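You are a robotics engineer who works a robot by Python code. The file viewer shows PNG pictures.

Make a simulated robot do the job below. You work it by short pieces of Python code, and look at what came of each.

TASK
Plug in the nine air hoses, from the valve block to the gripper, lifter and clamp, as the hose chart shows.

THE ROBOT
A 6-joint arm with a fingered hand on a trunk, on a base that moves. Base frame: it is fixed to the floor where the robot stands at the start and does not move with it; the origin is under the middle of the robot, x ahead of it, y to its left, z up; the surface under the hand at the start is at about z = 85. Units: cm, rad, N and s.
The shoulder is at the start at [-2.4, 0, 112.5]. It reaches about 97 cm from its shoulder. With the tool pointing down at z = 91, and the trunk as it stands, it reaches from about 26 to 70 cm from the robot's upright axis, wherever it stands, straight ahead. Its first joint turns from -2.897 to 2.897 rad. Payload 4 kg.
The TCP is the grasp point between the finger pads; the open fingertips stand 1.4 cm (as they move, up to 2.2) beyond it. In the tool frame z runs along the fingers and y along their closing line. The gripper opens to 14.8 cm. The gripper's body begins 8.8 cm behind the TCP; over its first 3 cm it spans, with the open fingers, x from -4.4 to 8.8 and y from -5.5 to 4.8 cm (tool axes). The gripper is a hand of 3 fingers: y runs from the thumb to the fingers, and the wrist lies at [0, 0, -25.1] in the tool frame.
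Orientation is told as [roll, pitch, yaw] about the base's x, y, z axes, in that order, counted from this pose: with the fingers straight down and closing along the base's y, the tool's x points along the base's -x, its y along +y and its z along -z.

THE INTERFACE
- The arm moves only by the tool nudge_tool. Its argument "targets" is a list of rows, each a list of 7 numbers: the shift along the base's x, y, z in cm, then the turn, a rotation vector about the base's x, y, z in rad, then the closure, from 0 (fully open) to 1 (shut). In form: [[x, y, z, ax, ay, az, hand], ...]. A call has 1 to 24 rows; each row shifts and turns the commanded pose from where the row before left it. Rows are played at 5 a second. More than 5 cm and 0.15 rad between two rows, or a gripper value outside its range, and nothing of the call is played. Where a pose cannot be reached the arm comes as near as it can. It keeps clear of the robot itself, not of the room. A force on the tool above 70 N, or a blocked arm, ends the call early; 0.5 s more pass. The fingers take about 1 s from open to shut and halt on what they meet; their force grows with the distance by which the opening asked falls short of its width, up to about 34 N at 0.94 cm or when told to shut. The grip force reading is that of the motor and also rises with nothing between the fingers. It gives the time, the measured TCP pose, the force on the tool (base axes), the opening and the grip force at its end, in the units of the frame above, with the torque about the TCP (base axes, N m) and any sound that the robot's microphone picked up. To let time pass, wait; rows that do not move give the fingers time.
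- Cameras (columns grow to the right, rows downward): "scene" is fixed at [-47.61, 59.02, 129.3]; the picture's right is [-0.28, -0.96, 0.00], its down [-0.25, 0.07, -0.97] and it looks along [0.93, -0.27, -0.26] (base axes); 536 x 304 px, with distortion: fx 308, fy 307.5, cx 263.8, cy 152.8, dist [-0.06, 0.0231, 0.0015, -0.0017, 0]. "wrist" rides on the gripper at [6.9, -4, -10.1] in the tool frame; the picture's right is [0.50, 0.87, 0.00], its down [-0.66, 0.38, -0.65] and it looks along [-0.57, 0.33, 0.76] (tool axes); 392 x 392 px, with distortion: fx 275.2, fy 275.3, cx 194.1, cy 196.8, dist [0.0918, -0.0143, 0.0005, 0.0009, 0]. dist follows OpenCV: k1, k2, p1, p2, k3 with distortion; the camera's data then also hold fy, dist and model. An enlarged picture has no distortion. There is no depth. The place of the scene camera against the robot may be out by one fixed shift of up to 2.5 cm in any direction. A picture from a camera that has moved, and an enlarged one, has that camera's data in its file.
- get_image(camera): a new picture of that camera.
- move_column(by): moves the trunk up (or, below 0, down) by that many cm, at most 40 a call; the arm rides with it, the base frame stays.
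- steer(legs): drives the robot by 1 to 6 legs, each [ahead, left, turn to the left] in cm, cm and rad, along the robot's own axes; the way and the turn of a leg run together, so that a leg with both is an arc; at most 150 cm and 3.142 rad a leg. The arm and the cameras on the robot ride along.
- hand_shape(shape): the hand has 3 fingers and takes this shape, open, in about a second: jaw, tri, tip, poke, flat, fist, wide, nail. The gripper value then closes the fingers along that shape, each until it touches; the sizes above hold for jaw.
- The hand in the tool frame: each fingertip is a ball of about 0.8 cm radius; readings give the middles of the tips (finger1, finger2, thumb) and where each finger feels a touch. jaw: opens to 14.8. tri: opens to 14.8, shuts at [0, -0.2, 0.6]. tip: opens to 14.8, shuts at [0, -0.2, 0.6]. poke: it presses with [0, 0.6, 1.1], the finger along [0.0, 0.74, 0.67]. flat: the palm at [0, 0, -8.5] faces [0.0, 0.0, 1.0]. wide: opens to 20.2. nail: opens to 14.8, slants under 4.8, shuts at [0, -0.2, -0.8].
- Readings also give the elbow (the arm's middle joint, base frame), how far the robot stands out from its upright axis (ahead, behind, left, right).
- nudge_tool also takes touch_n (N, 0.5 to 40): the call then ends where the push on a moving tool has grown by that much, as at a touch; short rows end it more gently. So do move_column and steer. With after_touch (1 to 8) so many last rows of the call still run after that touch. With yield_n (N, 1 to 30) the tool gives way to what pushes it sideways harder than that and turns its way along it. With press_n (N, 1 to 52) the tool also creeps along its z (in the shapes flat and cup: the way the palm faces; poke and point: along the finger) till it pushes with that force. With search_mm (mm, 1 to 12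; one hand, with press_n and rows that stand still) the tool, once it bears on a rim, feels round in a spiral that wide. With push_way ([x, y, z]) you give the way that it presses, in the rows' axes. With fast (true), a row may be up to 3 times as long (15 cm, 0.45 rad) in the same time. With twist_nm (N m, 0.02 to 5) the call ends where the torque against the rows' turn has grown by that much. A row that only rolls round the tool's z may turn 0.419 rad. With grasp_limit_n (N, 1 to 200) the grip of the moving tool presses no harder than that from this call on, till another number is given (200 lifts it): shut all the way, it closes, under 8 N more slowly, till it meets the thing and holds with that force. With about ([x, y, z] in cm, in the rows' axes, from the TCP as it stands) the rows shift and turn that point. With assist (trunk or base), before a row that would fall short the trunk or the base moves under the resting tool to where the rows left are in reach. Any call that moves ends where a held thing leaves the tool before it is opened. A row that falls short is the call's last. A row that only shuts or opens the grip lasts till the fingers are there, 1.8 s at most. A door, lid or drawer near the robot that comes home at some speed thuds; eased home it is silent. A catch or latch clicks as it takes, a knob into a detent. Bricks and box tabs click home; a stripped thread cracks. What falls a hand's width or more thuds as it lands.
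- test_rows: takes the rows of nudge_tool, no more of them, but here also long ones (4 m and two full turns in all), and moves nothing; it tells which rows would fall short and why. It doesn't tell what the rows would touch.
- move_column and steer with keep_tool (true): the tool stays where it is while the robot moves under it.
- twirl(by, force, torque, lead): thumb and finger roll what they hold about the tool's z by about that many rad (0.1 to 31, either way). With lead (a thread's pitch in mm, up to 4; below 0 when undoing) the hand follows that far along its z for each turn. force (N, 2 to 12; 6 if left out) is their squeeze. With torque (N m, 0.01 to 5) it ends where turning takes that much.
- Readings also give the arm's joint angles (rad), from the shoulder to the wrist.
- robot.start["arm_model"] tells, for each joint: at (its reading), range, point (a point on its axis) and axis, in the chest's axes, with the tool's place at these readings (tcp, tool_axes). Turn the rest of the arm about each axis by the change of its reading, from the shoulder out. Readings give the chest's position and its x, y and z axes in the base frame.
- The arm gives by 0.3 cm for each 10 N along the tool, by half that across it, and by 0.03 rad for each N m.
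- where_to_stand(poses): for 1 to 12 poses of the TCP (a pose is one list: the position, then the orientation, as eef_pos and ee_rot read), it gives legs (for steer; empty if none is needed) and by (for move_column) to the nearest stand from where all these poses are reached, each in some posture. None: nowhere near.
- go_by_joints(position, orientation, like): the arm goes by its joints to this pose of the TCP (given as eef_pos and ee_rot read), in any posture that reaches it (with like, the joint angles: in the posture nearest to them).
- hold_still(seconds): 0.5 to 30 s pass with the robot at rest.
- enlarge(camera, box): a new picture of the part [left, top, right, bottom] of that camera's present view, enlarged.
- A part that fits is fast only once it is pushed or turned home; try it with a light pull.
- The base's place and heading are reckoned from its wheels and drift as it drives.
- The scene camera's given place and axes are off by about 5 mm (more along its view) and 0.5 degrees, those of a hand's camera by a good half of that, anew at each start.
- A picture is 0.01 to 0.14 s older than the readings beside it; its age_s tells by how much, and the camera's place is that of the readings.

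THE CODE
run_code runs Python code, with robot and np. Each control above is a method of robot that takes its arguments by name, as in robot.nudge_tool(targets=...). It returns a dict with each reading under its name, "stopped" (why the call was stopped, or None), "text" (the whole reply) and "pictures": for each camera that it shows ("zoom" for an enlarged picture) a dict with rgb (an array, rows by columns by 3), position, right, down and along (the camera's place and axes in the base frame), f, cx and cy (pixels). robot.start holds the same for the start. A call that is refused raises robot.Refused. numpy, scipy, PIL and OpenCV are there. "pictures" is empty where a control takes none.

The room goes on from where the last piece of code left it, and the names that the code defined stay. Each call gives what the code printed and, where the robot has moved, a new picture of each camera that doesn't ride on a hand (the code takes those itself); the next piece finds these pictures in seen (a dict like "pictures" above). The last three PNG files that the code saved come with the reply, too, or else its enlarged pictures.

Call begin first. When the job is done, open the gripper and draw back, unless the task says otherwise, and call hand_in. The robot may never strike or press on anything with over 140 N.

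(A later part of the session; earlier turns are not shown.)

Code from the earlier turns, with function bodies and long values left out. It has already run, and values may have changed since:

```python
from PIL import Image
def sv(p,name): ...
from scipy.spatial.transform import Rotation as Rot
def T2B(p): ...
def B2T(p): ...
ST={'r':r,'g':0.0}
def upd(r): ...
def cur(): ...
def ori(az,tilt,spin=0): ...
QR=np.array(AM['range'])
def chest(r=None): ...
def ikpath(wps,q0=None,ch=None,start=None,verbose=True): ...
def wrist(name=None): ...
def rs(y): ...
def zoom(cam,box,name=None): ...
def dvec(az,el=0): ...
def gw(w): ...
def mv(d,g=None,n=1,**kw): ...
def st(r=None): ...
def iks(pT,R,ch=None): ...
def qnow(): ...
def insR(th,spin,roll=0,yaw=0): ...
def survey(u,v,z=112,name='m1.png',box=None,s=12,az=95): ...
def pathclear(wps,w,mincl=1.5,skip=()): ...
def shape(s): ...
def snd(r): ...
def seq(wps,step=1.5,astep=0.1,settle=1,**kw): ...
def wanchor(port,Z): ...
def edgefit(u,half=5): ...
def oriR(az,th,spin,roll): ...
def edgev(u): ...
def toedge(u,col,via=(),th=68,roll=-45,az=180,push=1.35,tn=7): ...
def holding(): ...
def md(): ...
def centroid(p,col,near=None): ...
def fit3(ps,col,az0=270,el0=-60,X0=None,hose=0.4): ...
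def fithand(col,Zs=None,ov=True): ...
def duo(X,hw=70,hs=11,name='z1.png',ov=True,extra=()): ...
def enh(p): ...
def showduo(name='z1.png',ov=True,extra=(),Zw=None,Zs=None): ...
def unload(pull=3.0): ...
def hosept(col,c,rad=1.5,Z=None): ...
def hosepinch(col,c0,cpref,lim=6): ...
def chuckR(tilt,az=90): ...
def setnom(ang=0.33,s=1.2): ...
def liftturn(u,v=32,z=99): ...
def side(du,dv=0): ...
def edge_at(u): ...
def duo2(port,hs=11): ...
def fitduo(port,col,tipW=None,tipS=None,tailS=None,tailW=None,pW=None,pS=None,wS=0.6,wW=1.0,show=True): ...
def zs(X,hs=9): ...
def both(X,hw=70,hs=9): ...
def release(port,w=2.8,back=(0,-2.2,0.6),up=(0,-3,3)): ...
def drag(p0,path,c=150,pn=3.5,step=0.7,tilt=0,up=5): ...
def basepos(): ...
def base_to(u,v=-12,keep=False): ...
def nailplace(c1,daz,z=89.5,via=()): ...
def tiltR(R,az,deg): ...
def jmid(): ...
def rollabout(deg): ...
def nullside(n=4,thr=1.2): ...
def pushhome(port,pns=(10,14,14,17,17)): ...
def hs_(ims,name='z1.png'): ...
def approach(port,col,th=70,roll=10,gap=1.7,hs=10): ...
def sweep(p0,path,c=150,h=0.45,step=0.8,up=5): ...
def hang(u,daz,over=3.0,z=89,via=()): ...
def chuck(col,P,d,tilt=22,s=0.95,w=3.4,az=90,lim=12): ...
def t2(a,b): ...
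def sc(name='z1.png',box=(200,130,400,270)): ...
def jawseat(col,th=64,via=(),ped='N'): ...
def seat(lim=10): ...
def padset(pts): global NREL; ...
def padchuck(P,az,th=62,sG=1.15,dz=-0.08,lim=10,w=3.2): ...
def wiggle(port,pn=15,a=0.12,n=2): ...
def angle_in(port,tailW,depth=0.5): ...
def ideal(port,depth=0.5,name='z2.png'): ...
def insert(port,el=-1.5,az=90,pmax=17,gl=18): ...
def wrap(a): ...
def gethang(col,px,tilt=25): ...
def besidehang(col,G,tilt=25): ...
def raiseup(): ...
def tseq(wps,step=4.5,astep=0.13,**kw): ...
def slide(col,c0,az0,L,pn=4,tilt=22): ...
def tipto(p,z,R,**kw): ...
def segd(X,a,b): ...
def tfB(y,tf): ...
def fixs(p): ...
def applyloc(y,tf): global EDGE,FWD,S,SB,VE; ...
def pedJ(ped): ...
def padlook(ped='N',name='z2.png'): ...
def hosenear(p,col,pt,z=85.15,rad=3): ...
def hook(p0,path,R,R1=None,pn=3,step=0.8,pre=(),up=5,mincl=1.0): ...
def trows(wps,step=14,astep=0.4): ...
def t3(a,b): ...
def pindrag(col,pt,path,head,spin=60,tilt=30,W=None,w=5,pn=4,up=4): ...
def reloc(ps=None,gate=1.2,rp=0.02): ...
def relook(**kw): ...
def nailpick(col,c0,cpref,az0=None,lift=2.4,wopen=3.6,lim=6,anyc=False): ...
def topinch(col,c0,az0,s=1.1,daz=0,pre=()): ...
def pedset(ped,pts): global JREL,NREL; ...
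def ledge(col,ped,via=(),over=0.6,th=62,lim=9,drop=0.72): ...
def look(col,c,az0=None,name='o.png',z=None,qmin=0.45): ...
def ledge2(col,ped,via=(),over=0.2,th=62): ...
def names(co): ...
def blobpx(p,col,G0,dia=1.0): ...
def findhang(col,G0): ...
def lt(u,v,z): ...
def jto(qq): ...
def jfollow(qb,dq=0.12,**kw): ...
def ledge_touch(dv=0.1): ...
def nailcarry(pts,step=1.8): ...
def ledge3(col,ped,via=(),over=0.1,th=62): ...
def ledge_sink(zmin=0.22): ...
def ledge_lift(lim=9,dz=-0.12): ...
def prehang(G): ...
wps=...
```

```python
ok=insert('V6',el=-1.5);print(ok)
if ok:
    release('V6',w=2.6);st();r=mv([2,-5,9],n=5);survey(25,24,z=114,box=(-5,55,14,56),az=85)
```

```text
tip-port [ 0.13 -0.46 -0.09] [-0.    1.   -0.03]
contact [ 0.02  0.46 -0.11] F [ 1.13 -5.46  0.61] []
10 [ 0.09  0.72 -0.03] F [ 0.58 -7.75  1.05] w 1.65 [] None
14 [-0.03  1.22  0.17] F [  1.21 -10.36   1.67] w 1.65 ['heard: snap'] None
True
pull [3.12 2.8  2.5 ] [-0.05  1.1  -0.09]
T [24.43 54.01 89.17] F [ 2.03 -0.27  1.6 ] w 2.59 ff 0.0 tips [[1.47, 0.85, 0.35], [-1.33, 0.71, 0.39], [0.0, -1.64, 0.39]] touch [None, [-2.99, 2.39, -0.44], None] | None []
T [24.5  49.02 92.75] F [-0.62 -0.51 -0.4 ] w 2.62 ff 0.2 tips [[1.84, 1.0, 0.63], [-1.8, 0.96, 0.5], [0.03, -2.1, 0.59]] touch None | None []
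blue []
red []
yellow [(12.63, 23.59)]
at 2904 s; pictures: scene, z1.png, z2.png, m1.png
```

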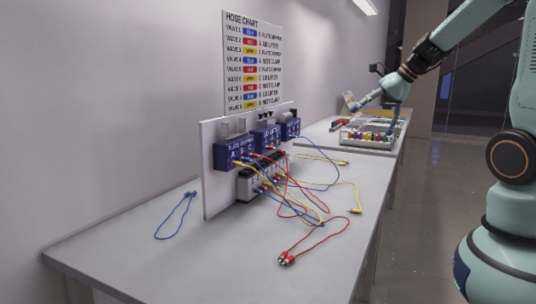

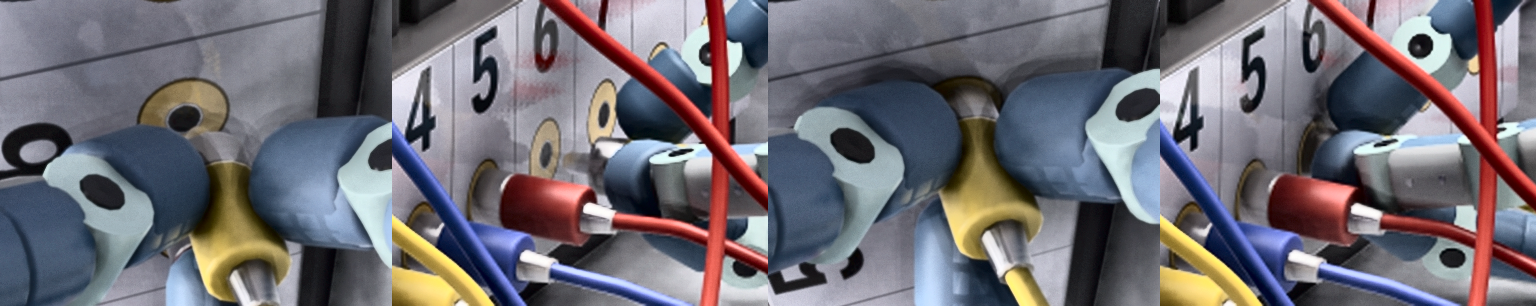

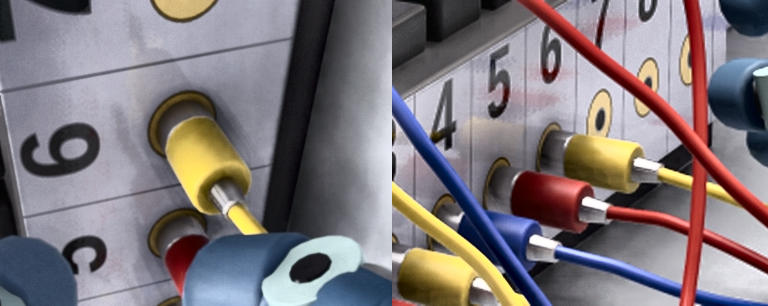

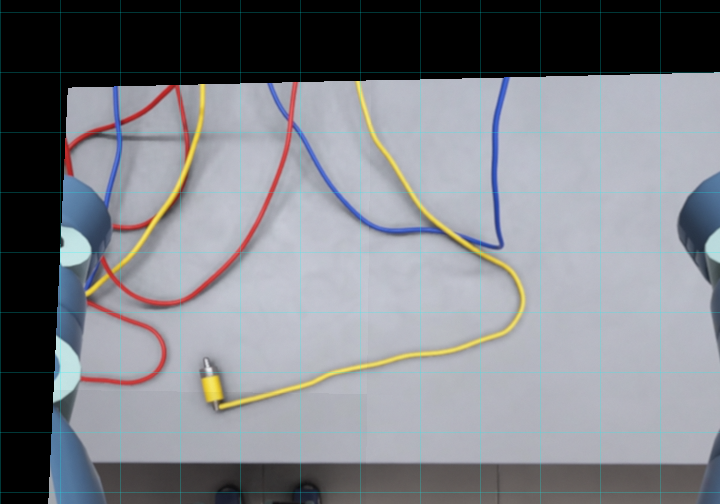

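```python
base_to(-2,-19)
wps=[(np.array([14,24,103.]),ori(140,0,180)),(np.array([13,24,100.]),ori(192,0,180))];print(ikpath(wps));r=tseq(wps,settle=0)
P,az,c=nailpick('yellow',(12.6,23.6),192,az0=102);print(P,az,c)
hang(24,30,via=[(18,23)])
```

```text
base [ -2.11 -18.79] 0.912 None
  q [0.38 0.25 0.   1.78 0.07 0.98 0.84] margin 0.33 err 0.000 minq6 0.71 elbow [  2.71  -4.62 144.25] wrist [ 14.01  24.   128.07]
  q [ 0.36  0.28  0.    1.83  0.07  0.9  -0.05] margin 0.33 err 0.000 minq6 0.71 elbow [  2.78  -3.54 143.66] wrist [ 13.01  24.   125.07]
(array([ 0.36,  0.28,  0.  ,  1.83,  0.07,  0.9 , -0.05]), np.float64(0.33094911214169853), np.float64(4.529785293236138e-05), np.float64(0.7118516735578724))
plug yellow [12.89 22.84 85.68] az 103.6 q 0.77
STOPPED stopped in row 6: the force on the tool changed by as much as was asked; the commanded pose now lies on the row's line, as far along as the tool got
touch z [85.75 85.83 85.89] [[1.99, 0.81, 0.0], None, None]
T [12.05 24.1  87.12] F [-0.22 -0.83 -0.7 ] w 1.96 ff 6.0 tips [[1.13, 0.67, -1.07], [-1.46, 0.78, -0.92], [0.01, -1.84, -0.91]] touch [[0.88, 0.95, -0.96], [-1.04, 0.45, -0.91], [-0.37, -1.33, -0.91]] | None []
[12.89 22.84 85.68] 103.63485185533364 193.63485185533364
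at 2931 s; pictures: scene, z1.png, z2.png
```

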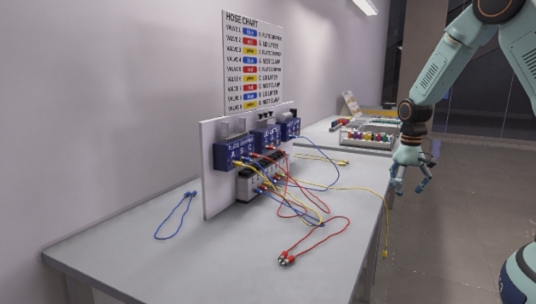

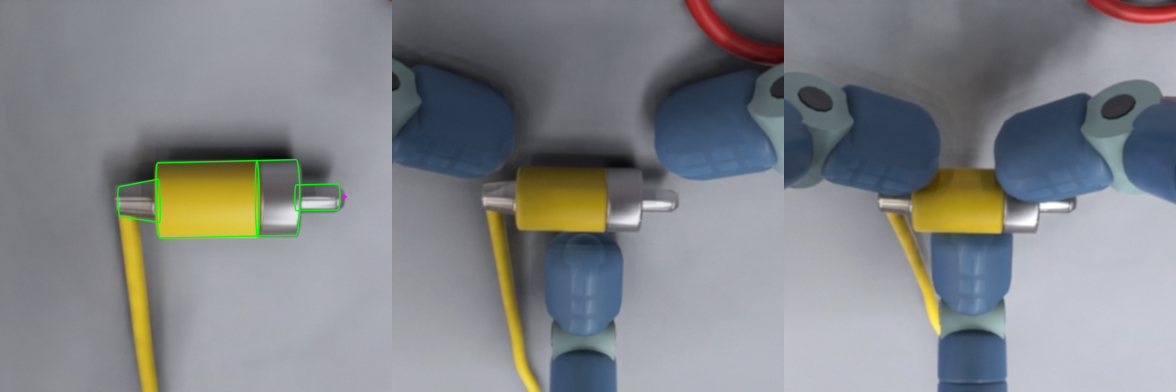

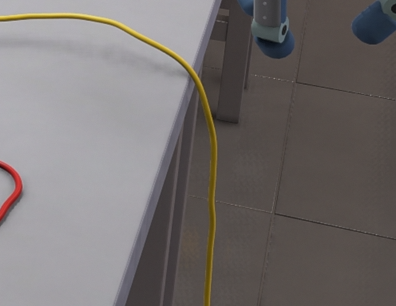

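```python
upd(robot.hold_still(seconds=6));sv(wrist(),'w.png');G=findhang('yellow',[29,14.5,65])
```

```text
G [26.75 14.43 64.98] [array([0.4, 0.6]), array([0.5, 0.3])]
at 2939 s; pictures: scene, w.png
```

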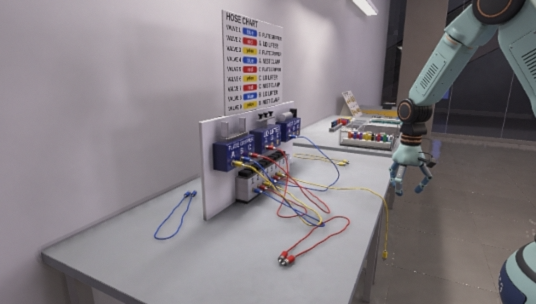

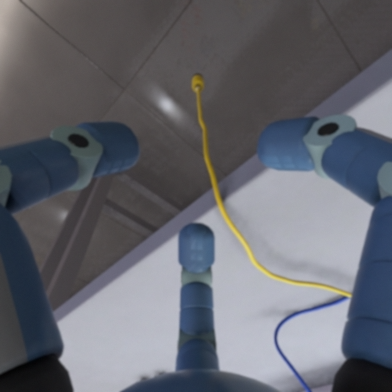

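```python
def prehang(G):
    if B2T(cur()[0])[2]<91: r=mv([0,-2,3],n=2)
    shape('tri');mv([0,0,0],g=gw(6),n=3)
    if abs(basepos()[0]-(G[0]-26))>3.2 or abs(basepos()[1]+20)>3: base_to(G[0]-26,-20)
    zc=chest()[0][2];z=max(92,zc-23)
    wps=([(np.array([G[0],8,z]),ori(125,0,180))] if qnow()[6]>0.8 else [])+[(np.array([G[0],8,z]),chuckR(0)),(np.array([G[0],8,z-4]),chuckR(25))];print(ikpath(wps,verbose=False),zc);pathclear(wps,6);tseq(wps,settle=1)
prehang(G);P,d=besidehang('yellow',G);print(P,d,qnow())
```

```text
(array([ 1.01,  0.39,  0.  ,  2.37,  1.52,  0.48, -2.41]), np.float64(0.19201707670192825), np.float64(3.1360869388233793e-06), np.float64(0.4074218756952683)) 111.44
T [26.71  7.3  65.63] F [ 0.06 -0.65 -0.24] w 6.05 ff 0.1 tips [[3.26, 1.83, 0.53], [-3.19, 1.87, 0.49], [0.0, -3.88, 0.53]] touch None | None []
fit3 [27.07 14.52 65.94] az 234 el -88 [np.float32(0.94), np.float32(0.95)]
[27.07 14.52 65.94] [-0.02 -0.02 -1.  ] [ 1.    0.49  0.    2.36  1.78  0.54 -2.67]
at 2949 s; pictures: scene, z3.png
```

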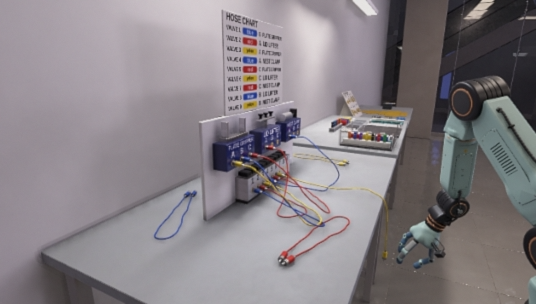

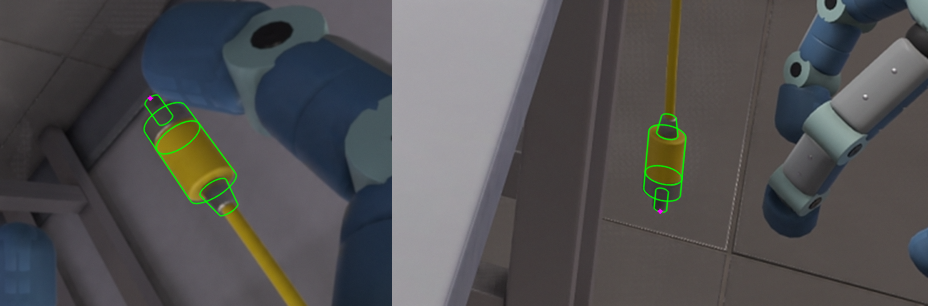

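```python
chuck('yellow',P,d,tilt=25,lim=10);raiseup();liftturn(24,30,101)
r=tseq([(np.array([27,38,102.]),insR(72,240,5))],step=2.5)
base_to(6,-10,keep=True);r=tseq([(np.array([29,40,101.]),insR(72,240,5))],step=2.5,settle=2);relook()
approach('LC','yellow',th=79,roll=5);print(qnow())
```

```text
fit3 [27.27 14.53 65.81] az 260 el -89 [np.float32(0.93), np.float32(0.96)]
at [0.03 0.14 0.05] None
T [27.28 14.13 65.24] F [ 0.49 -0.12 -0.3 ] w 1.25 ff 10.2 tips [[1.17, 0.67, 0.43], [-1.22, 0.68, 0.49], [0.0, -1.11, 0.47]] touch [[0.71, 0.48, 0.51], [-0.7, 0.54, 0.43], [0.08, -0.68, 0.68]] | None []
T [27.36 12.4  86.78] F [ 0.33 -1.03 -0.3 ] w 1.24 ff 10.5 tips [[1.17, 0.67, 0.43], [-1.22, 0.68, 0.49], [0.0, -1.11, 0.47]] touch [[0.67, 0.52, 0.42], [-0.65, 0.49, 0.56], [0.09, -0.61, 0.64]] | None []
T [ 23.73  30.1  100.94] F [-0.39  0.32  0.1 ] w 1.26 ff 9.4 tips [[1.17, 0.67, 0.43], [-1.11, 0.61, 0.43], [0.0, -1.11, 0.47]] touch [[0.73, 0.54, 0.5], [-0.59, 0.46, 0.46], [0.04, -0.63, 0.57]] | None []
base [  6.59 -10.08] 0.915 None
reloc ['LB', 'LC', 'V7', 'V8', 'V9'] of 5 shift [-0.14 -0.27  0.03] rot deg -0.31 rms 0.92
TH -39.71 V5 [20.49 56.31 89.12] edge 17.15
(3.1, 'L', 'tip')
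T [ 25.13  51.54 102.11] F [ 0.07  0.12 -0.34] w 1.15 ff 9.7 tips [[1.17, 0.67, 0.43], [-1.12, 0.64, 0.52], [-0.05, -1.19, 0.52]] touch [[0.65, 0.45, 0.54], [-0.61, 0.58, 0.51], [0.06, -0.56, 0.57]] | None []
[0.47 0.57 0.   2.03 2.62 1.04 0.35]
at 2980 s; pictures: scene, z1.png, z2.png
```

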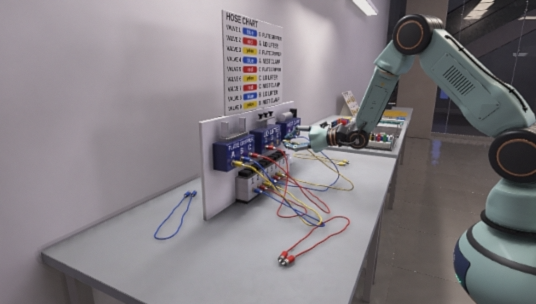

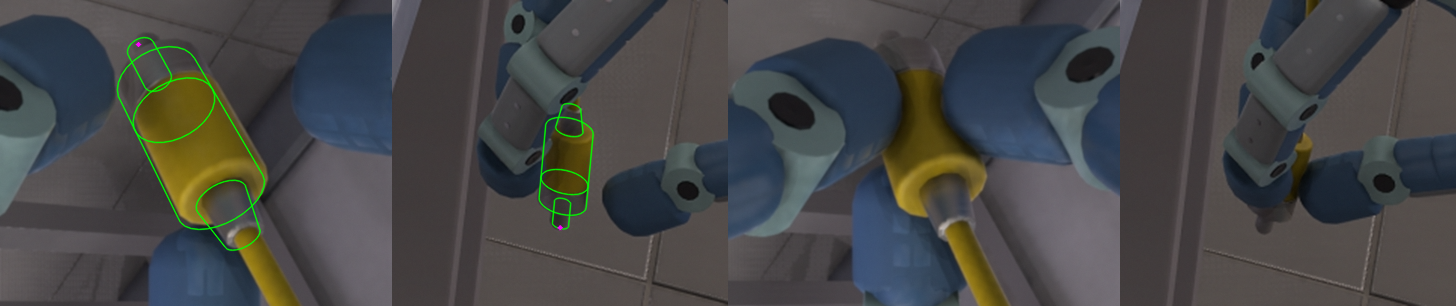

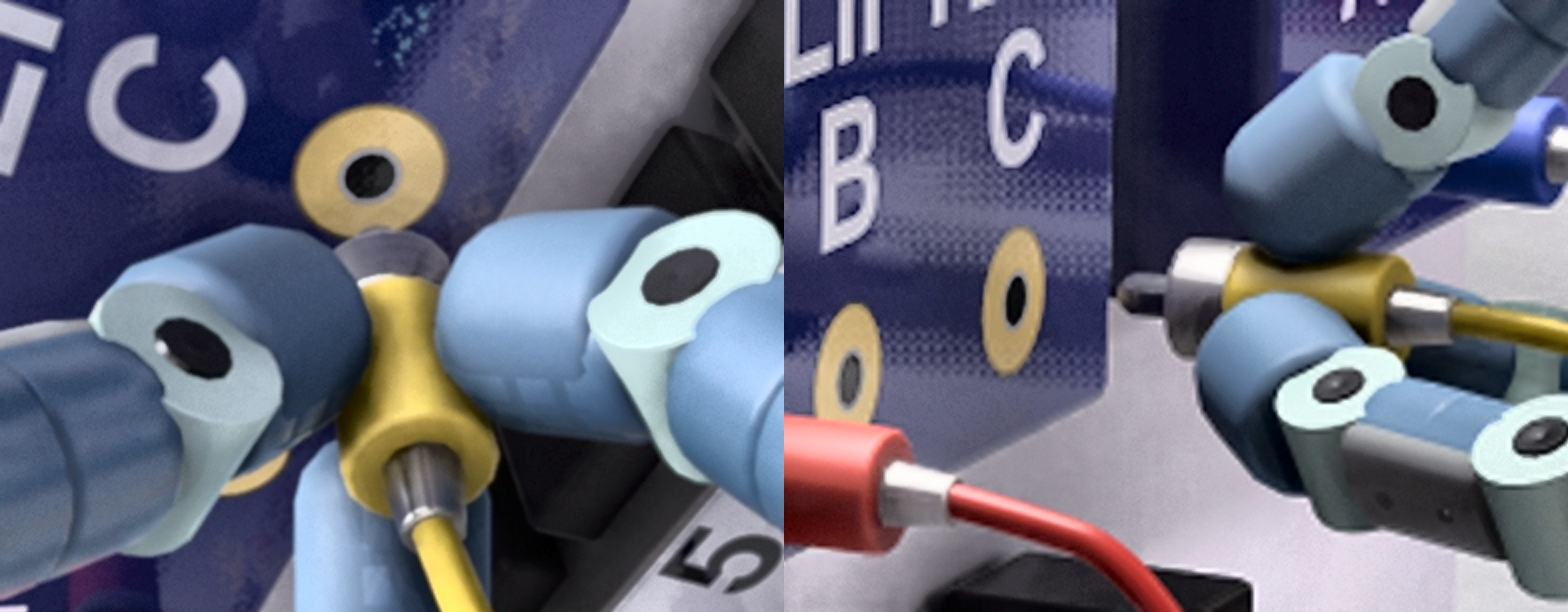

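```python
fitduo('LC','yellow',tipS=(1116,292),tailS=(1453,319),tailW=(432,528),tipW=(375,240),pW=(370,175),pS=(1015,300),wS=0.1,wW=0.6)
```

```text
tip-port [ 0.01 -1.41  0.24] az 88.8 el -1.9 res [-0.33  0.57  0.47  0.36  1.22  0.23 -1.2   0.05] offW [0.03 0.05 0.08] s [0.72 0.77 1.08] dist [1.21 1.22 1.4 ] tool d [ 0.02 -0.16  0.99]
at 2980 s; pictures: z2.png
```

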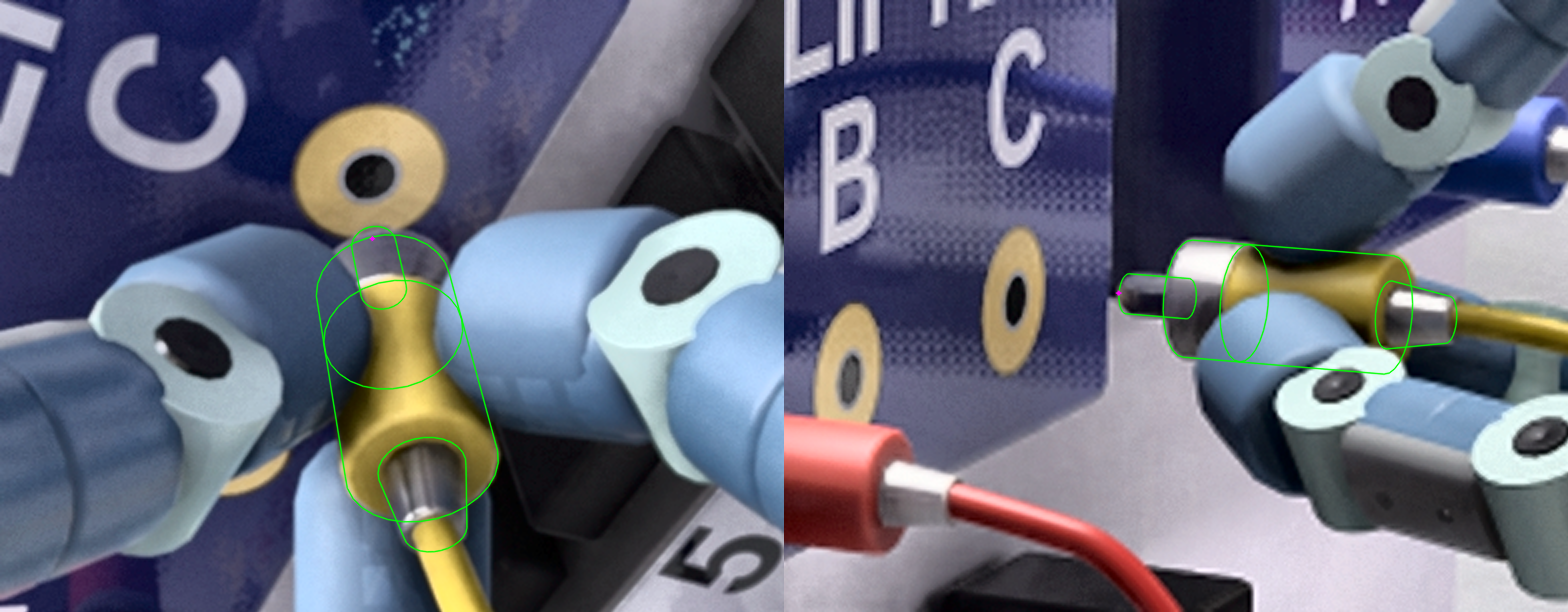

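```python
ok=insert('LC',el=0);print(ok)
if ok: release('LC',w=2.6);st()
```

```text
tip-port [-0.07 -0.41 -0.14] [0.01 1.   0.  ]
contact [-0.06  0.44 -0.09] F [ 0.15 -5.39  0.46] []
10 [ 0.05  0.63 -0.06] F [ 0.38 -8.54  0.88] w 1.26 [] None
14 [-0.02  1.04  0.01] F [  0.34 -10.47   2.53] w 1.29 ['heard: snap'] None
True
pull [0.33 6.12 2.61] [-0.02  0.9  -0.12]
T [ 25.02  53.63 101.48] F [-0.69  0.99  0.2 ] w 2.55 ff 0.0 tips [[1.77, 1.12, 0.6], [-1.77, 1.01, 0.58], [-0.02, -2.05, 0.61]] touch None | None []
T [ 25.33  48.48 105.21] F [ 0.14 -0.01  0.4 ] w 2.55 ff 0.1 tips [[1.77, 1.12, 0.6], [-1.77, 1.01, 0.58], [-0.02, -2.05, 0.61]] touch None | None []
at 3008 s; pictures: scene, z1.png, z2.png
```

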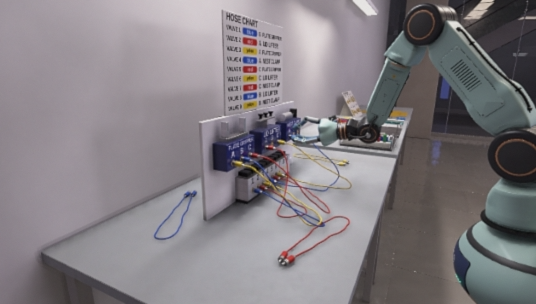

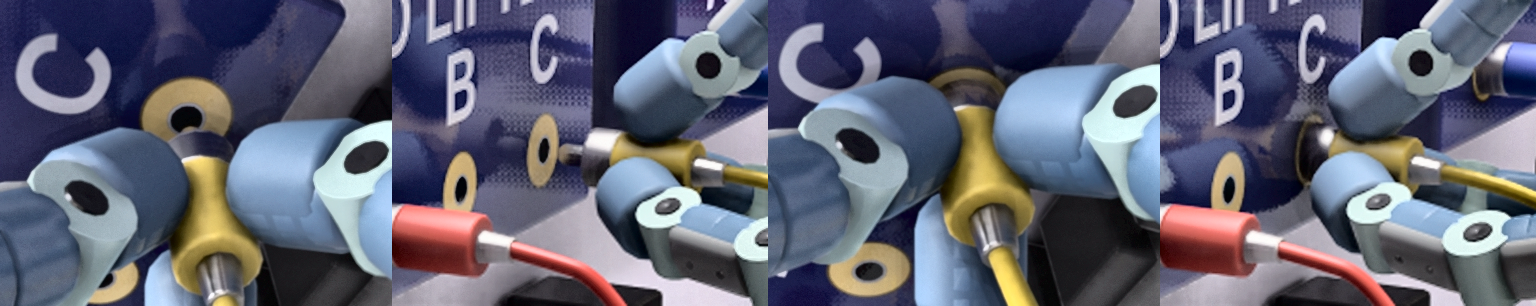

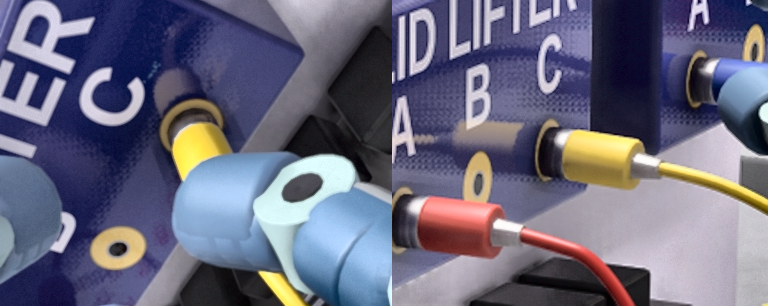

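```python
r=mv([0,-4,8],n=4);r=tseq([(np.array([24,36,118.]),ori(90,55,230))],settle=0);base_to(-28,-9.5)
survey(-16,27,z=114,box=(-48,15,14,66),az=95);print(QR if 'QR' in globals() else '')
```

```text
base [-27.77  -9.35] 0.908 None
blue []
red [(-18.68, 34.06), (-19.53, 32.3)]
yellow []
[[-2.86  2.86]
 [-1.47  2.06]
 [ 0.    0.  ]
 [ 0.03  2.57]
 [-2.86  2.86]
 [-2.01  2.01]
 [-3.    3.  ]]
at 3016 s; pictures: scene, m1.png
```

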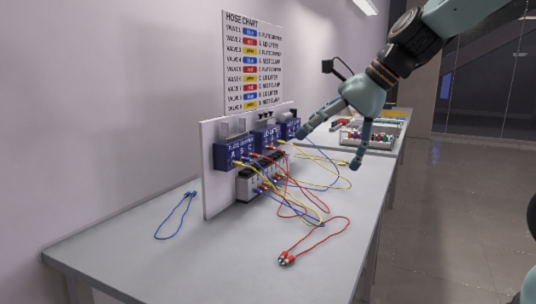

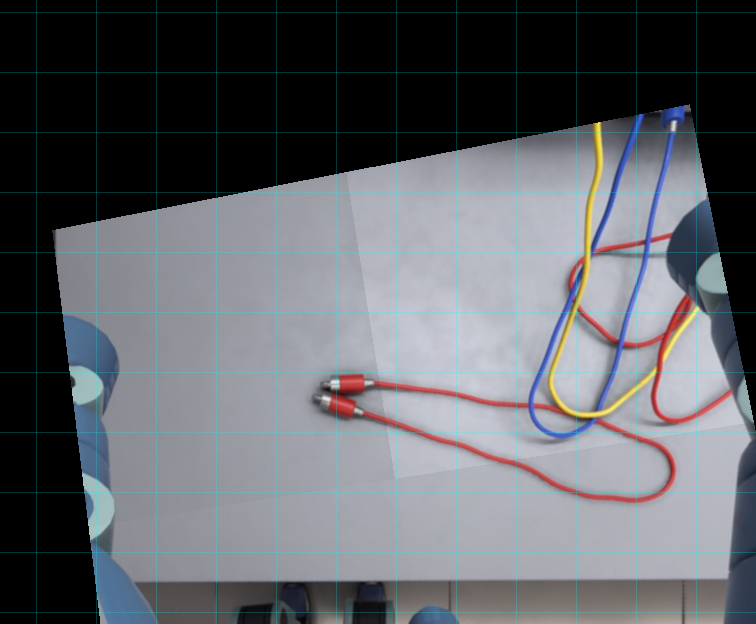

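```python
R=ori(110,30,180);wps=[(np.array([-15,35,96.]),R)];print(ikpath(wps));r=tseq(wps,settle=2);W=wrist()
pindrag('red',(-14.5,33.9),[(-15.5,38),(-19,44)],head=110,spin=180,W=W)
survey(-18,30,z=110,box=(-48,15,14,66),az=95)
```

```text
q [0.5  0.24 0.   2.18 1.17 0.48 0.26] margin 0.24 err 0.000 minq6 0.48 elbow [-22.3    4.02 144.28] wrist [-10.71  23.22 117.71]
(array([0.5 , 0.24, 0.  , 2.18, 1.17, 0.48, 0.26]), np.float64(0.2395446221385189), np.float64(1.9692451138516254e-05), np.float64(0.475462740525205))
[-14.55  33.91] 173.89245749514217 1
[-15.15  35.45  85.73] [None, [-3.03, 1.66, 1.23], None]
T [-20.46  47.88  88.06] F [ 0.2  -0.87  2.1 ] w 5.13 ff 0.0 tips [[2.78, 1.54, 0.57], [-2.86, 1.61, 0.6], [0.01, -3.3, 0.6]] touch [None, [-3.1, 1.66, 1.37], None] | None []
blue []
red [(-21.0, 39.42), (-22.02, 27.85)]
yellow []
at 3029 s; pictures: scene, z1.png, m1.png
```

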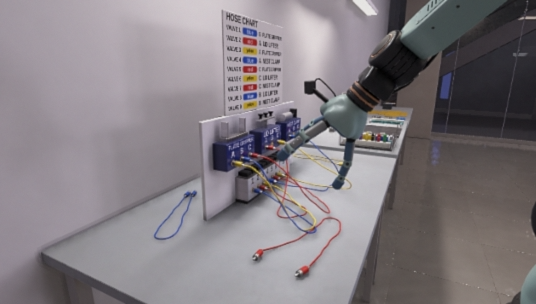

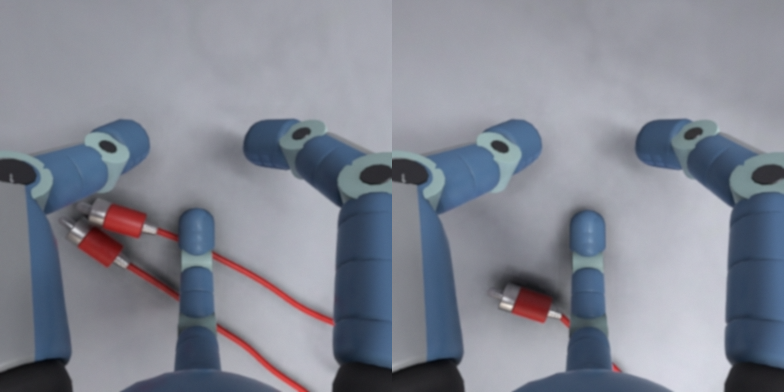

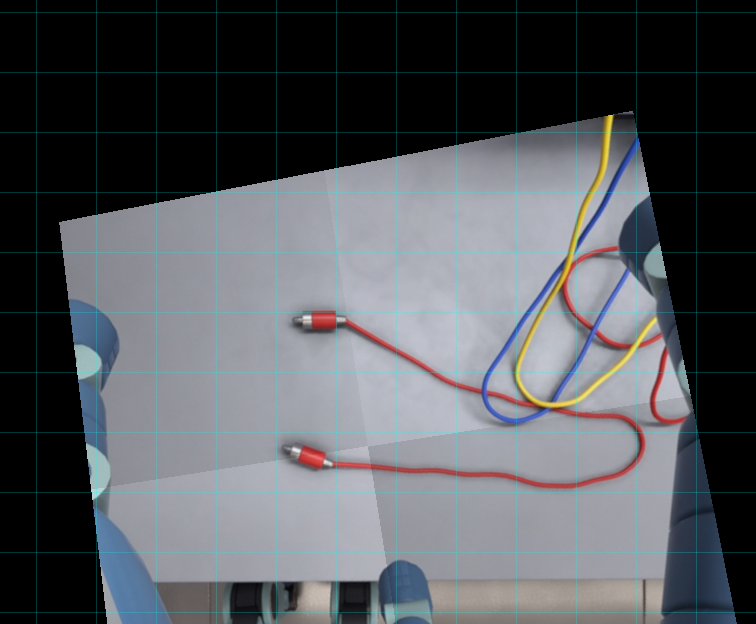

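```python
base_to(-42,-9.5)
r=tseq([(np.array([-8,44,117.]),ori(90,60,240))],settle=1);padlook('G');print(qnow(),chest()[0],pedJ('G'))
```

```text
base [-41.94  -9.47] 0.902 None
[0.83 0.42 0.   1.59 1.59 0.76 1.25] [-42.18  14.95 111.31] [ -5.07  58.13 113.47]
at 3037 s; pictures: scene, z2.png
```

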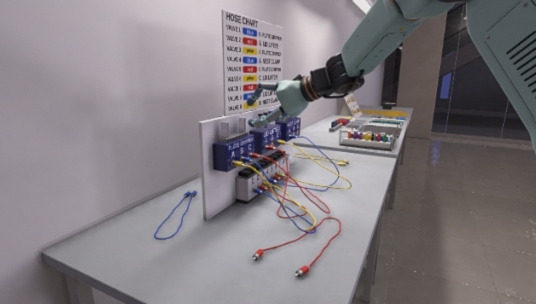

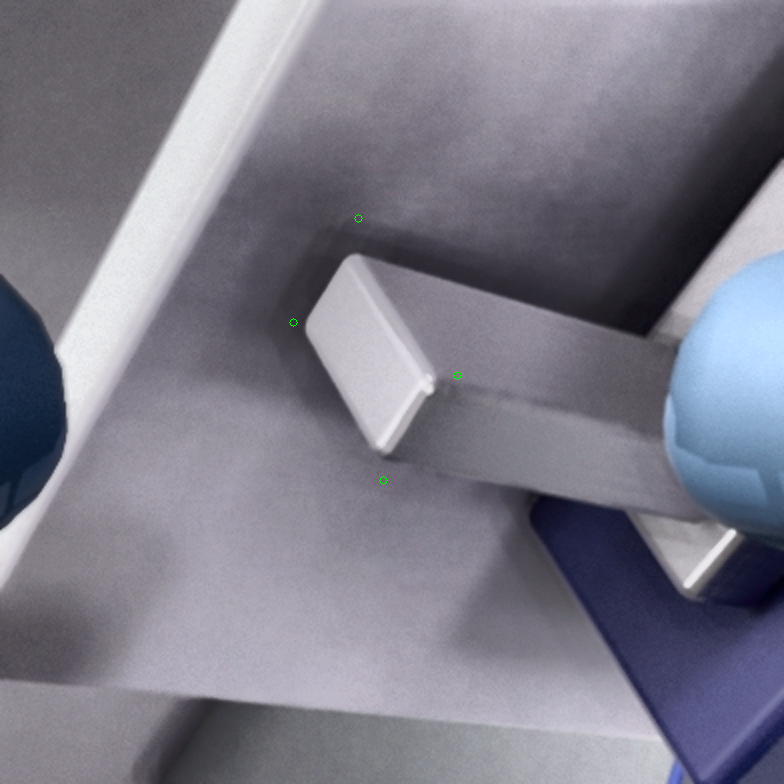

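```python
pedset('G',[(382,456),(437,380),(305,328),(355,252)])
wps=[(np.array([-17,40,112.]),ori(130,30,215)),(np.array([-21,38,102.]),ori(190,0,180)),(np.array([-21,38,99.]),ori(268,0,180))];print(ikpath(wps));pathclear(wps,6);r=tseq(wps,settle=0)
P,az,c=nailpick('red',(-21,39.4),270,az0=180);print(P,az,c)
```

```text
[[ -5.57  57.79 113.47]
 [ -4.68  57.77 113.47]
 [ -5.6   59.62 113.47]
 [ -4.7   59.6  113.47]] shift [-0.06  0.05  0.  ]
  q [0.73 0.36 0.   1.46 0.67 1.19 1.06] margin 0.81 err 0.000 minq6 0.80 elbow [-31.27   5.17 142.3 ] wrist [ -8.94  30.4  133.71]
  q [ 0.45  0.42  0.    1.54  0.07  1.06 -0.1 ] margin 0.75 err 0.000 minq6 0.80 elbow [-34.65   9.12 140.78] wrist [-20.99  38.   127.07]
  q [ 0.44  0.45  0.    1.57  0.08  0.99 -1.46] margin 0.75 err 0.000 minq6 0.80 elbow [-34.25  10.07 139.97] wrist [-21.    38.   124.07]
(array([ 0.44,  0.45,  0.  ,  1.57,  0.08,  0.99, -1.46]), np.float64(0.7498670742209488), np.float64(2.452088388149948e-05), np.float64(0.8037926036126045))
plug red [-19.8   39.71  85.68] az 173.8 q 0.86
STOPPED stopped in row 7: the force on the tool changed by as much as was asked; the commanded pose now lies on the row's line, as far along as the tool got
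touch z [85.9  85.77 85.87] [None, [-1.83, 1.14, -0.02], None]
T [-21.03  39.6   87.02] F [-0.15  0.65  0.  ] w 1.73 ff 5.8 tips [[1.26, 0.7, -0.89], [-1.5, 0.79, -0.86], [0.05, -1.59, -0.92]] touch [[0.77, 0.81, -0.9], [-1.02, 0.47, -0.85], [-0.42, -1.22, -0.95]] | None []
[-19.8   39.71  85.68] 173.75735751570113 263.75735751570113
at 3057 s; pictures: scene, z1.png
```

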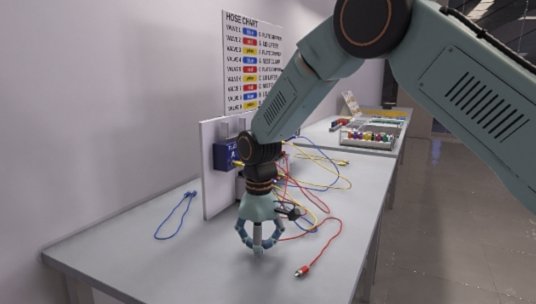

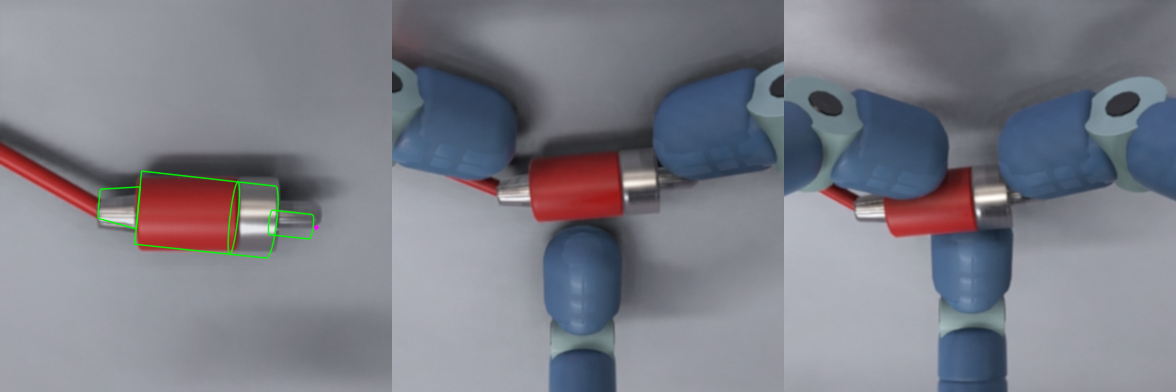

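```python
nailcarry([(-29,42,88,-20),(-33,49,88,-45)],step=1.2);sc('s1.png',[150,130,390,300])
```

```text
(15.64, 'G', 'wrist')
T [-32.92  48.95  88.03] F [ 0.17 -0.51 -1.1 ] w 1.78 ff 6.4 tips [[1.26, 0.7, -0.89], [-1.5, 0.79, -0.86], [0.05, -1.59, -0.92]] touch [[0.74, 0.76, -0.89], [-0.97, 0.36, -0.92], [-0.47, -1.15, -0.86]] | None []
at 3060 s; pictures: scene, s1.png
```

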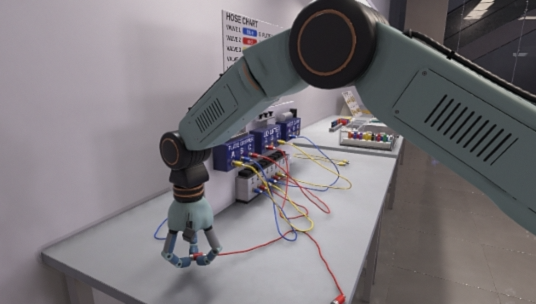

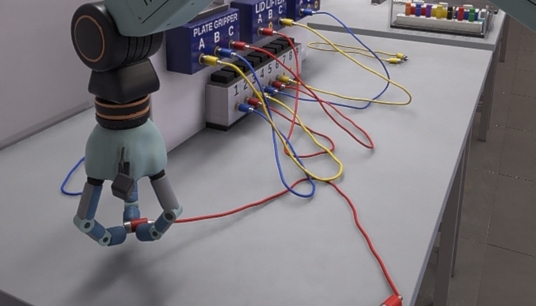

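```python
ims=[]
for p_ in [(-33,48,105,-55),(-30,44,120,-60),(-26,42,130,-65)]:
    nailcarry([p_],step=1.5);ims.append(zoom('scene',[150,120,390,300])['rgb'][:,60:476])
hs_(ims,'z1.png')
```

```text
(17.98, 'panel', 'pip')
T [-32.87  47.72 104.97] F [-0.08 -0.84  0.5 ] w 1.8 ff 6.0 tips [[1.26, 0.7, -0.89], [-1.47, 0.81, -0.89], [0.05, -1.59, -0.92]] touch [[0.77, 0.76, -0.87], [-1.03, 0.4, -0.88], [-0.51, -1.35, -0.87]] | None []
(18.5, 'panel', 'pip')
T [-30.13  44.17 120.14] F [0.22 0.05 0.1 ] w 1.79 ff 5.8 tips [[1.26, 0.7, -0.89], [-1.47, 0.81, -0.89], [0.05, -1.59, -0.92]] touch [[0.8, 0.68, -0.95], [-0.95, 0.38, -0.91], [-0.54, -1.33, -0.92]] | None []
Traceback (most recent call last):
  File "code361", line 3, in <module>
    nailcarry([p_],step=1.5);ims.append(zoom('scene',[150,120,390,300])['rgb'][:,60:476])
    ~~~~~~~~~^^^^^^^^^^^^^^^
  File "code318", line 3, in nailcarry
    c=ST['held']['c'];wps=[(np.array(p[:3],float),ori(c+p[3],0,180)) for p in pts];print(pathclear(wps,3,mincl=1));r=seq(wps,step=step,astep=0.1,settle=1);st()
                                                                                         ~~~~~~~~~^^^^^^^^^^^^^^^
  File "code45", line 11, in pathclear
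    if worst[0]<mincl or mm<0.03 or me>0.01: raise Exception('path: %s margin %.2f err %.3f q %s'%(worst,mm,me,q))
                                             ^^^^^^^^^^^^^^^^^^^^^^^^^^^^^^^^^^^^^^^^^^^^^^^^^^^^^^^^^^^^^^^^^^^^^
Exception: path: (21.27, 'G', 'pip') margin -0.00 err 0.000 q [ 0.36  0.57  0.    0.43  0.06  2.01 -0.11]
at 3066 s; pictures: scene, 3716_zoom.png, 3718_zoom.png
```

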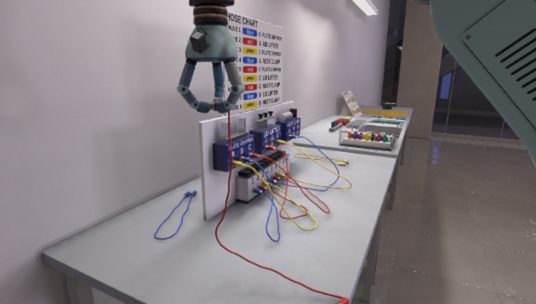

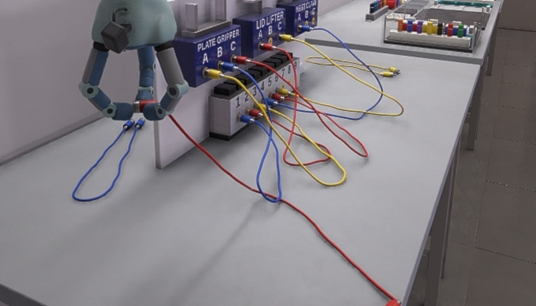

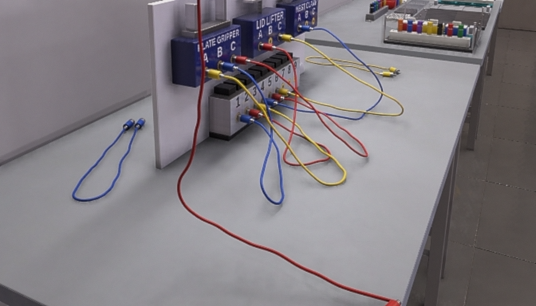

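```python
r=upd(robot.move_column(by=8.0));st();print(chest()[0],qnow())
cc=ST['held']['c']-60
def tiltR(c,tilt,az): return Rot.from_rotvec(T2B(dvec(az-90))*np.radians(tilt)).as_matrix()@ori(c,0,180)
print(B2T(tiltR(cc,20,75)[:,2]))
for p_ in [(-27,45),(-22,42),(-27,35),(-28,28)]:
    o=[]
    for t in (0,10,20):
        zz=[z for z in range(124,152,2) if iks(np.array([*p_,z*1.]),tiltR(cc,t,72))];o.append(max(zz) if zz else None)
    print(p_,o)
```

```text
T [-30.17  44.01 125.71] F [-0.3  -1.68  1.  ] w 1.82 ff 6.5 tips [[1.26, 0.7, -0.89], [-1.47, 0.81, -0.89], [0.05, -1.59, -0.92]] touch [[0.82, 0.74, -0.93], [-1.03, 0.37, -0.87], [-0.47, -1.38, -0.89]] | None []
[-40.69  16.48 117.06] [ 0.25  0.43  0.    1.11  0.02  1.54 -0.12]
[ 0.09  0.33 -0.94]
(-27, 45) [134, 140, 146]
(-22, 42) [136, 142, 148]
(-27, 35) [142, 148, 150]
(-28, 28) [144, 150, 150]
at 3067 s; pictures: scene
```

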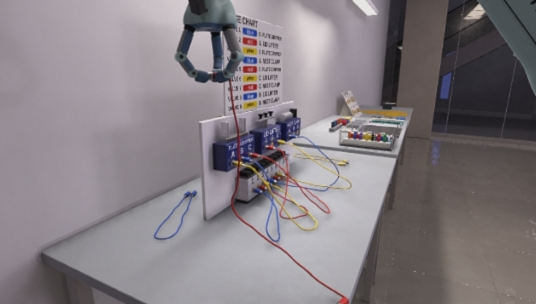

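```python
wps=[(np.array([-26,45,134.]),tiltR(cc,8,72)),(np.array([-20,47,139.]),tiltR(cc,17,68))];print(ikpath(wps),pathclear(wps,3))
r=seq(wps,step=1.0,astep=0.03,settle=4);st();sc('s1.png',[150,120,390,300])
```

```text
q [ 0.32  0.43  0.    0.87  0.02  1.64 -0.18] margin 0.37 err 0.000 minq6 1.56 elbow [-36.44   9.97 148.08] wrist [-27.07  41.68 158.83]
  q [ 0.41  0.52  0.    0.6   0.03  1.67 -0.27] margin 0.34 err 0.000 minq6 1.56 elbow [-33.76  11.83 146.17] wrist [-22.74  40.2  162.97]
(array([ 0.41,  0.52,  0.  ,  0.6 ,  0.03,  1.67, -0.27]), np.float64(0.33795484245653307), np.float64(6.0978704735942385e-05), np.float64(1.5610012847532122)) (19.05, 'chart', 'pip')
T [-19.94  47.21 139.04] F [-0.13 -0.09 -0.1 ] w 1.81 ff 6.1 tips [[1.26, 0.7, -0.89], [-1.49, 0.72, -0.96], [0.05, -1.59, -0.92]] touch [[0.75, 0.82, -0.91], [-1.03, 0.33, -0.86], [-0.37, -1.26, -0.98]] | None []
at 3073 s; pictures: scene, s1.png
```

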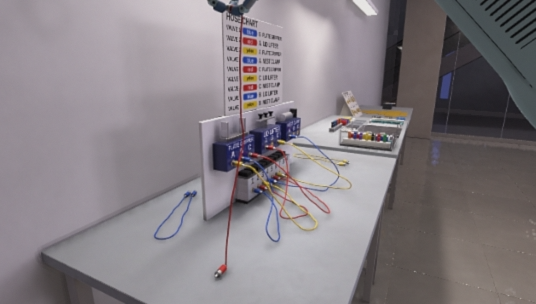

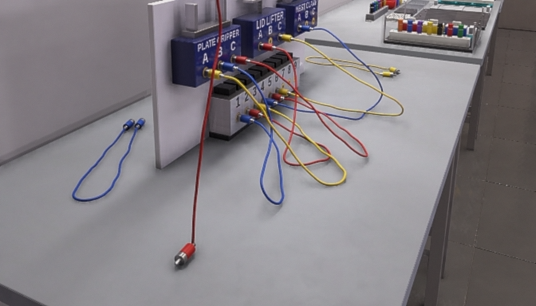

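```python
r=seq([(np.array([-18,36,133.]),tiltR(cc,4,68))],step=1.3,astep=0.04,settle=0)
nailcarry([(-17,31,123,-65),(-17,35,109,-70),(-19,44,96,-76),(-20.5,51.5,87.5,-80)],step=1.5);sc('s1.png',[150,130,390,300])
```

```text
(7.04, 'panel', 'wrist')
T [-20.68  51.6   87.65] F [-0.59  0.55  0.3 ] w 1.82 ff 5.8 tips [[1.26, 0.7, -0.89], [-1.36, 0.85, -0.93], [0.05, -1.59, -0.92]] touch [[0.81, 0.71, -0.99], [-1.05, 0.49, -0.85], [-0.44, -1.19, -0.95]] | None []
at 3085 s; pictures: scene, s1.png
```

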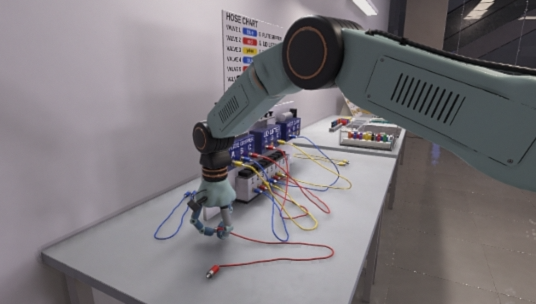

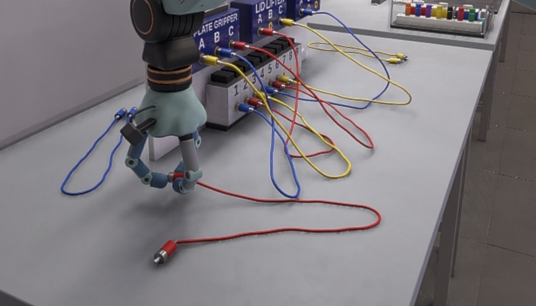

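```python
ST['held']['c']-=80;nailplace((-20.6,52),0,z=87.3)
r=tseq([(np.array([-20,47,95.]),ori(100,45,235))],settle=2)
P,az=look('red',(-20.6,52),100,name=None,z=85.68);print(qnow());a=wrist()['rgb'];sv(dict(rgb=a),'w.png')
c=(P+dvec(az))[:2];topinch('red',c,az,s=0.8);print(ST['ss'],qnow())
for lim in (4.5,6): r=mv([0,0,0],n=3,grasp_limit_n=lim);st()
Image.fromarray(both(B2T(cur()[0]),hw=66,hs=6)).save('z2.png')
```

```text
STOPPED stopped in row 5: the force on the tool changed by as much as was asked; the commanded pose now lies on the row's line, as far along as the tool got
plug red [-19.76  50.18  85.68] az 103.0 q 0.83
[0.58 0.68 0.   1.93 1.88 0.55 0.58]
(array([0.6 , 0.93, 0.  , 1.81, 2.11, 0.81, 0.38]), np.float64(0.6358387751839487), np.float64(3.6267091719492424e-05), np.float64(0.6311080159156245))
plug red [-19.98  50.18  85.65] az 106.3 q 0.89
STOPPED stopped in row 4: the force on the tool changed by as much as was asked; the commanded pose now lies on the row's line, as far along as the tool got
touch z [85.87 85.84 88.73] [[2.33, 1.88, 1.16], None, None]
tips z [85.82 85.81 88.04] [[1.96, 1.51, 1.06], [-1.88, 1.53, 1.08], None]
T [-20.36  50.67  86.52] F [ 0.24 -0.21  2.13] w 1.66 ff 3.4 tips [[1.28, 0.49, 0.46], [-1.34, 0.49, 0.53], [0.02, -1.24, 0.43]] touch [[1.03, 0.71, 0.72], [-0.99, 0.59, 0.54], None] | None []
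tips z [85.86 85.82 87.33] s 0.7341100295323633
T [-20.38  50.84  87.76] F [ 1.02 -0.45 -0.1 ] w 1.7 ff 2.4 tips [[1.32, 0.59, 0.55], [-1.42, 0.69, 0.52], [0.02, -1.24, 0.43]] touch [[0.73, 0.66, 0.45], [-0.73, 0.7, 0.49], None] | None []
tips z [86.96 86.9 ]
0.7341100295323633 [0.61 0.98 0.   1.77 2.05 0.84 0.38]
T [-20.37  50.84  87.76] F [-0.16 -0.01 -0.02] w 1.62 ff 4.3 tips [[1.32, 0.59, 0.55], [-1.42, 0.69, 0.52], [0.01, -1.25, 0.36]] touch [[0.75, 0.58, 0.56], [-0.84, 0.69, 0.46], None] | None []
T [-20.38  50.84  87.76] F [ 0.43 -0.06 -0.24] w 1.63 ff 6.8 tips [[1.33, 0.58, 0.5], [-1.31, 0.58, 0.35], [0.02, -1.05, 0.32]] touch [[0.67, 0.5, 0.47], [-0.78, 0.56, 0.49], None] | None []
at 3116 s; pictures: scene, w.png, z1.png, z2.png
```

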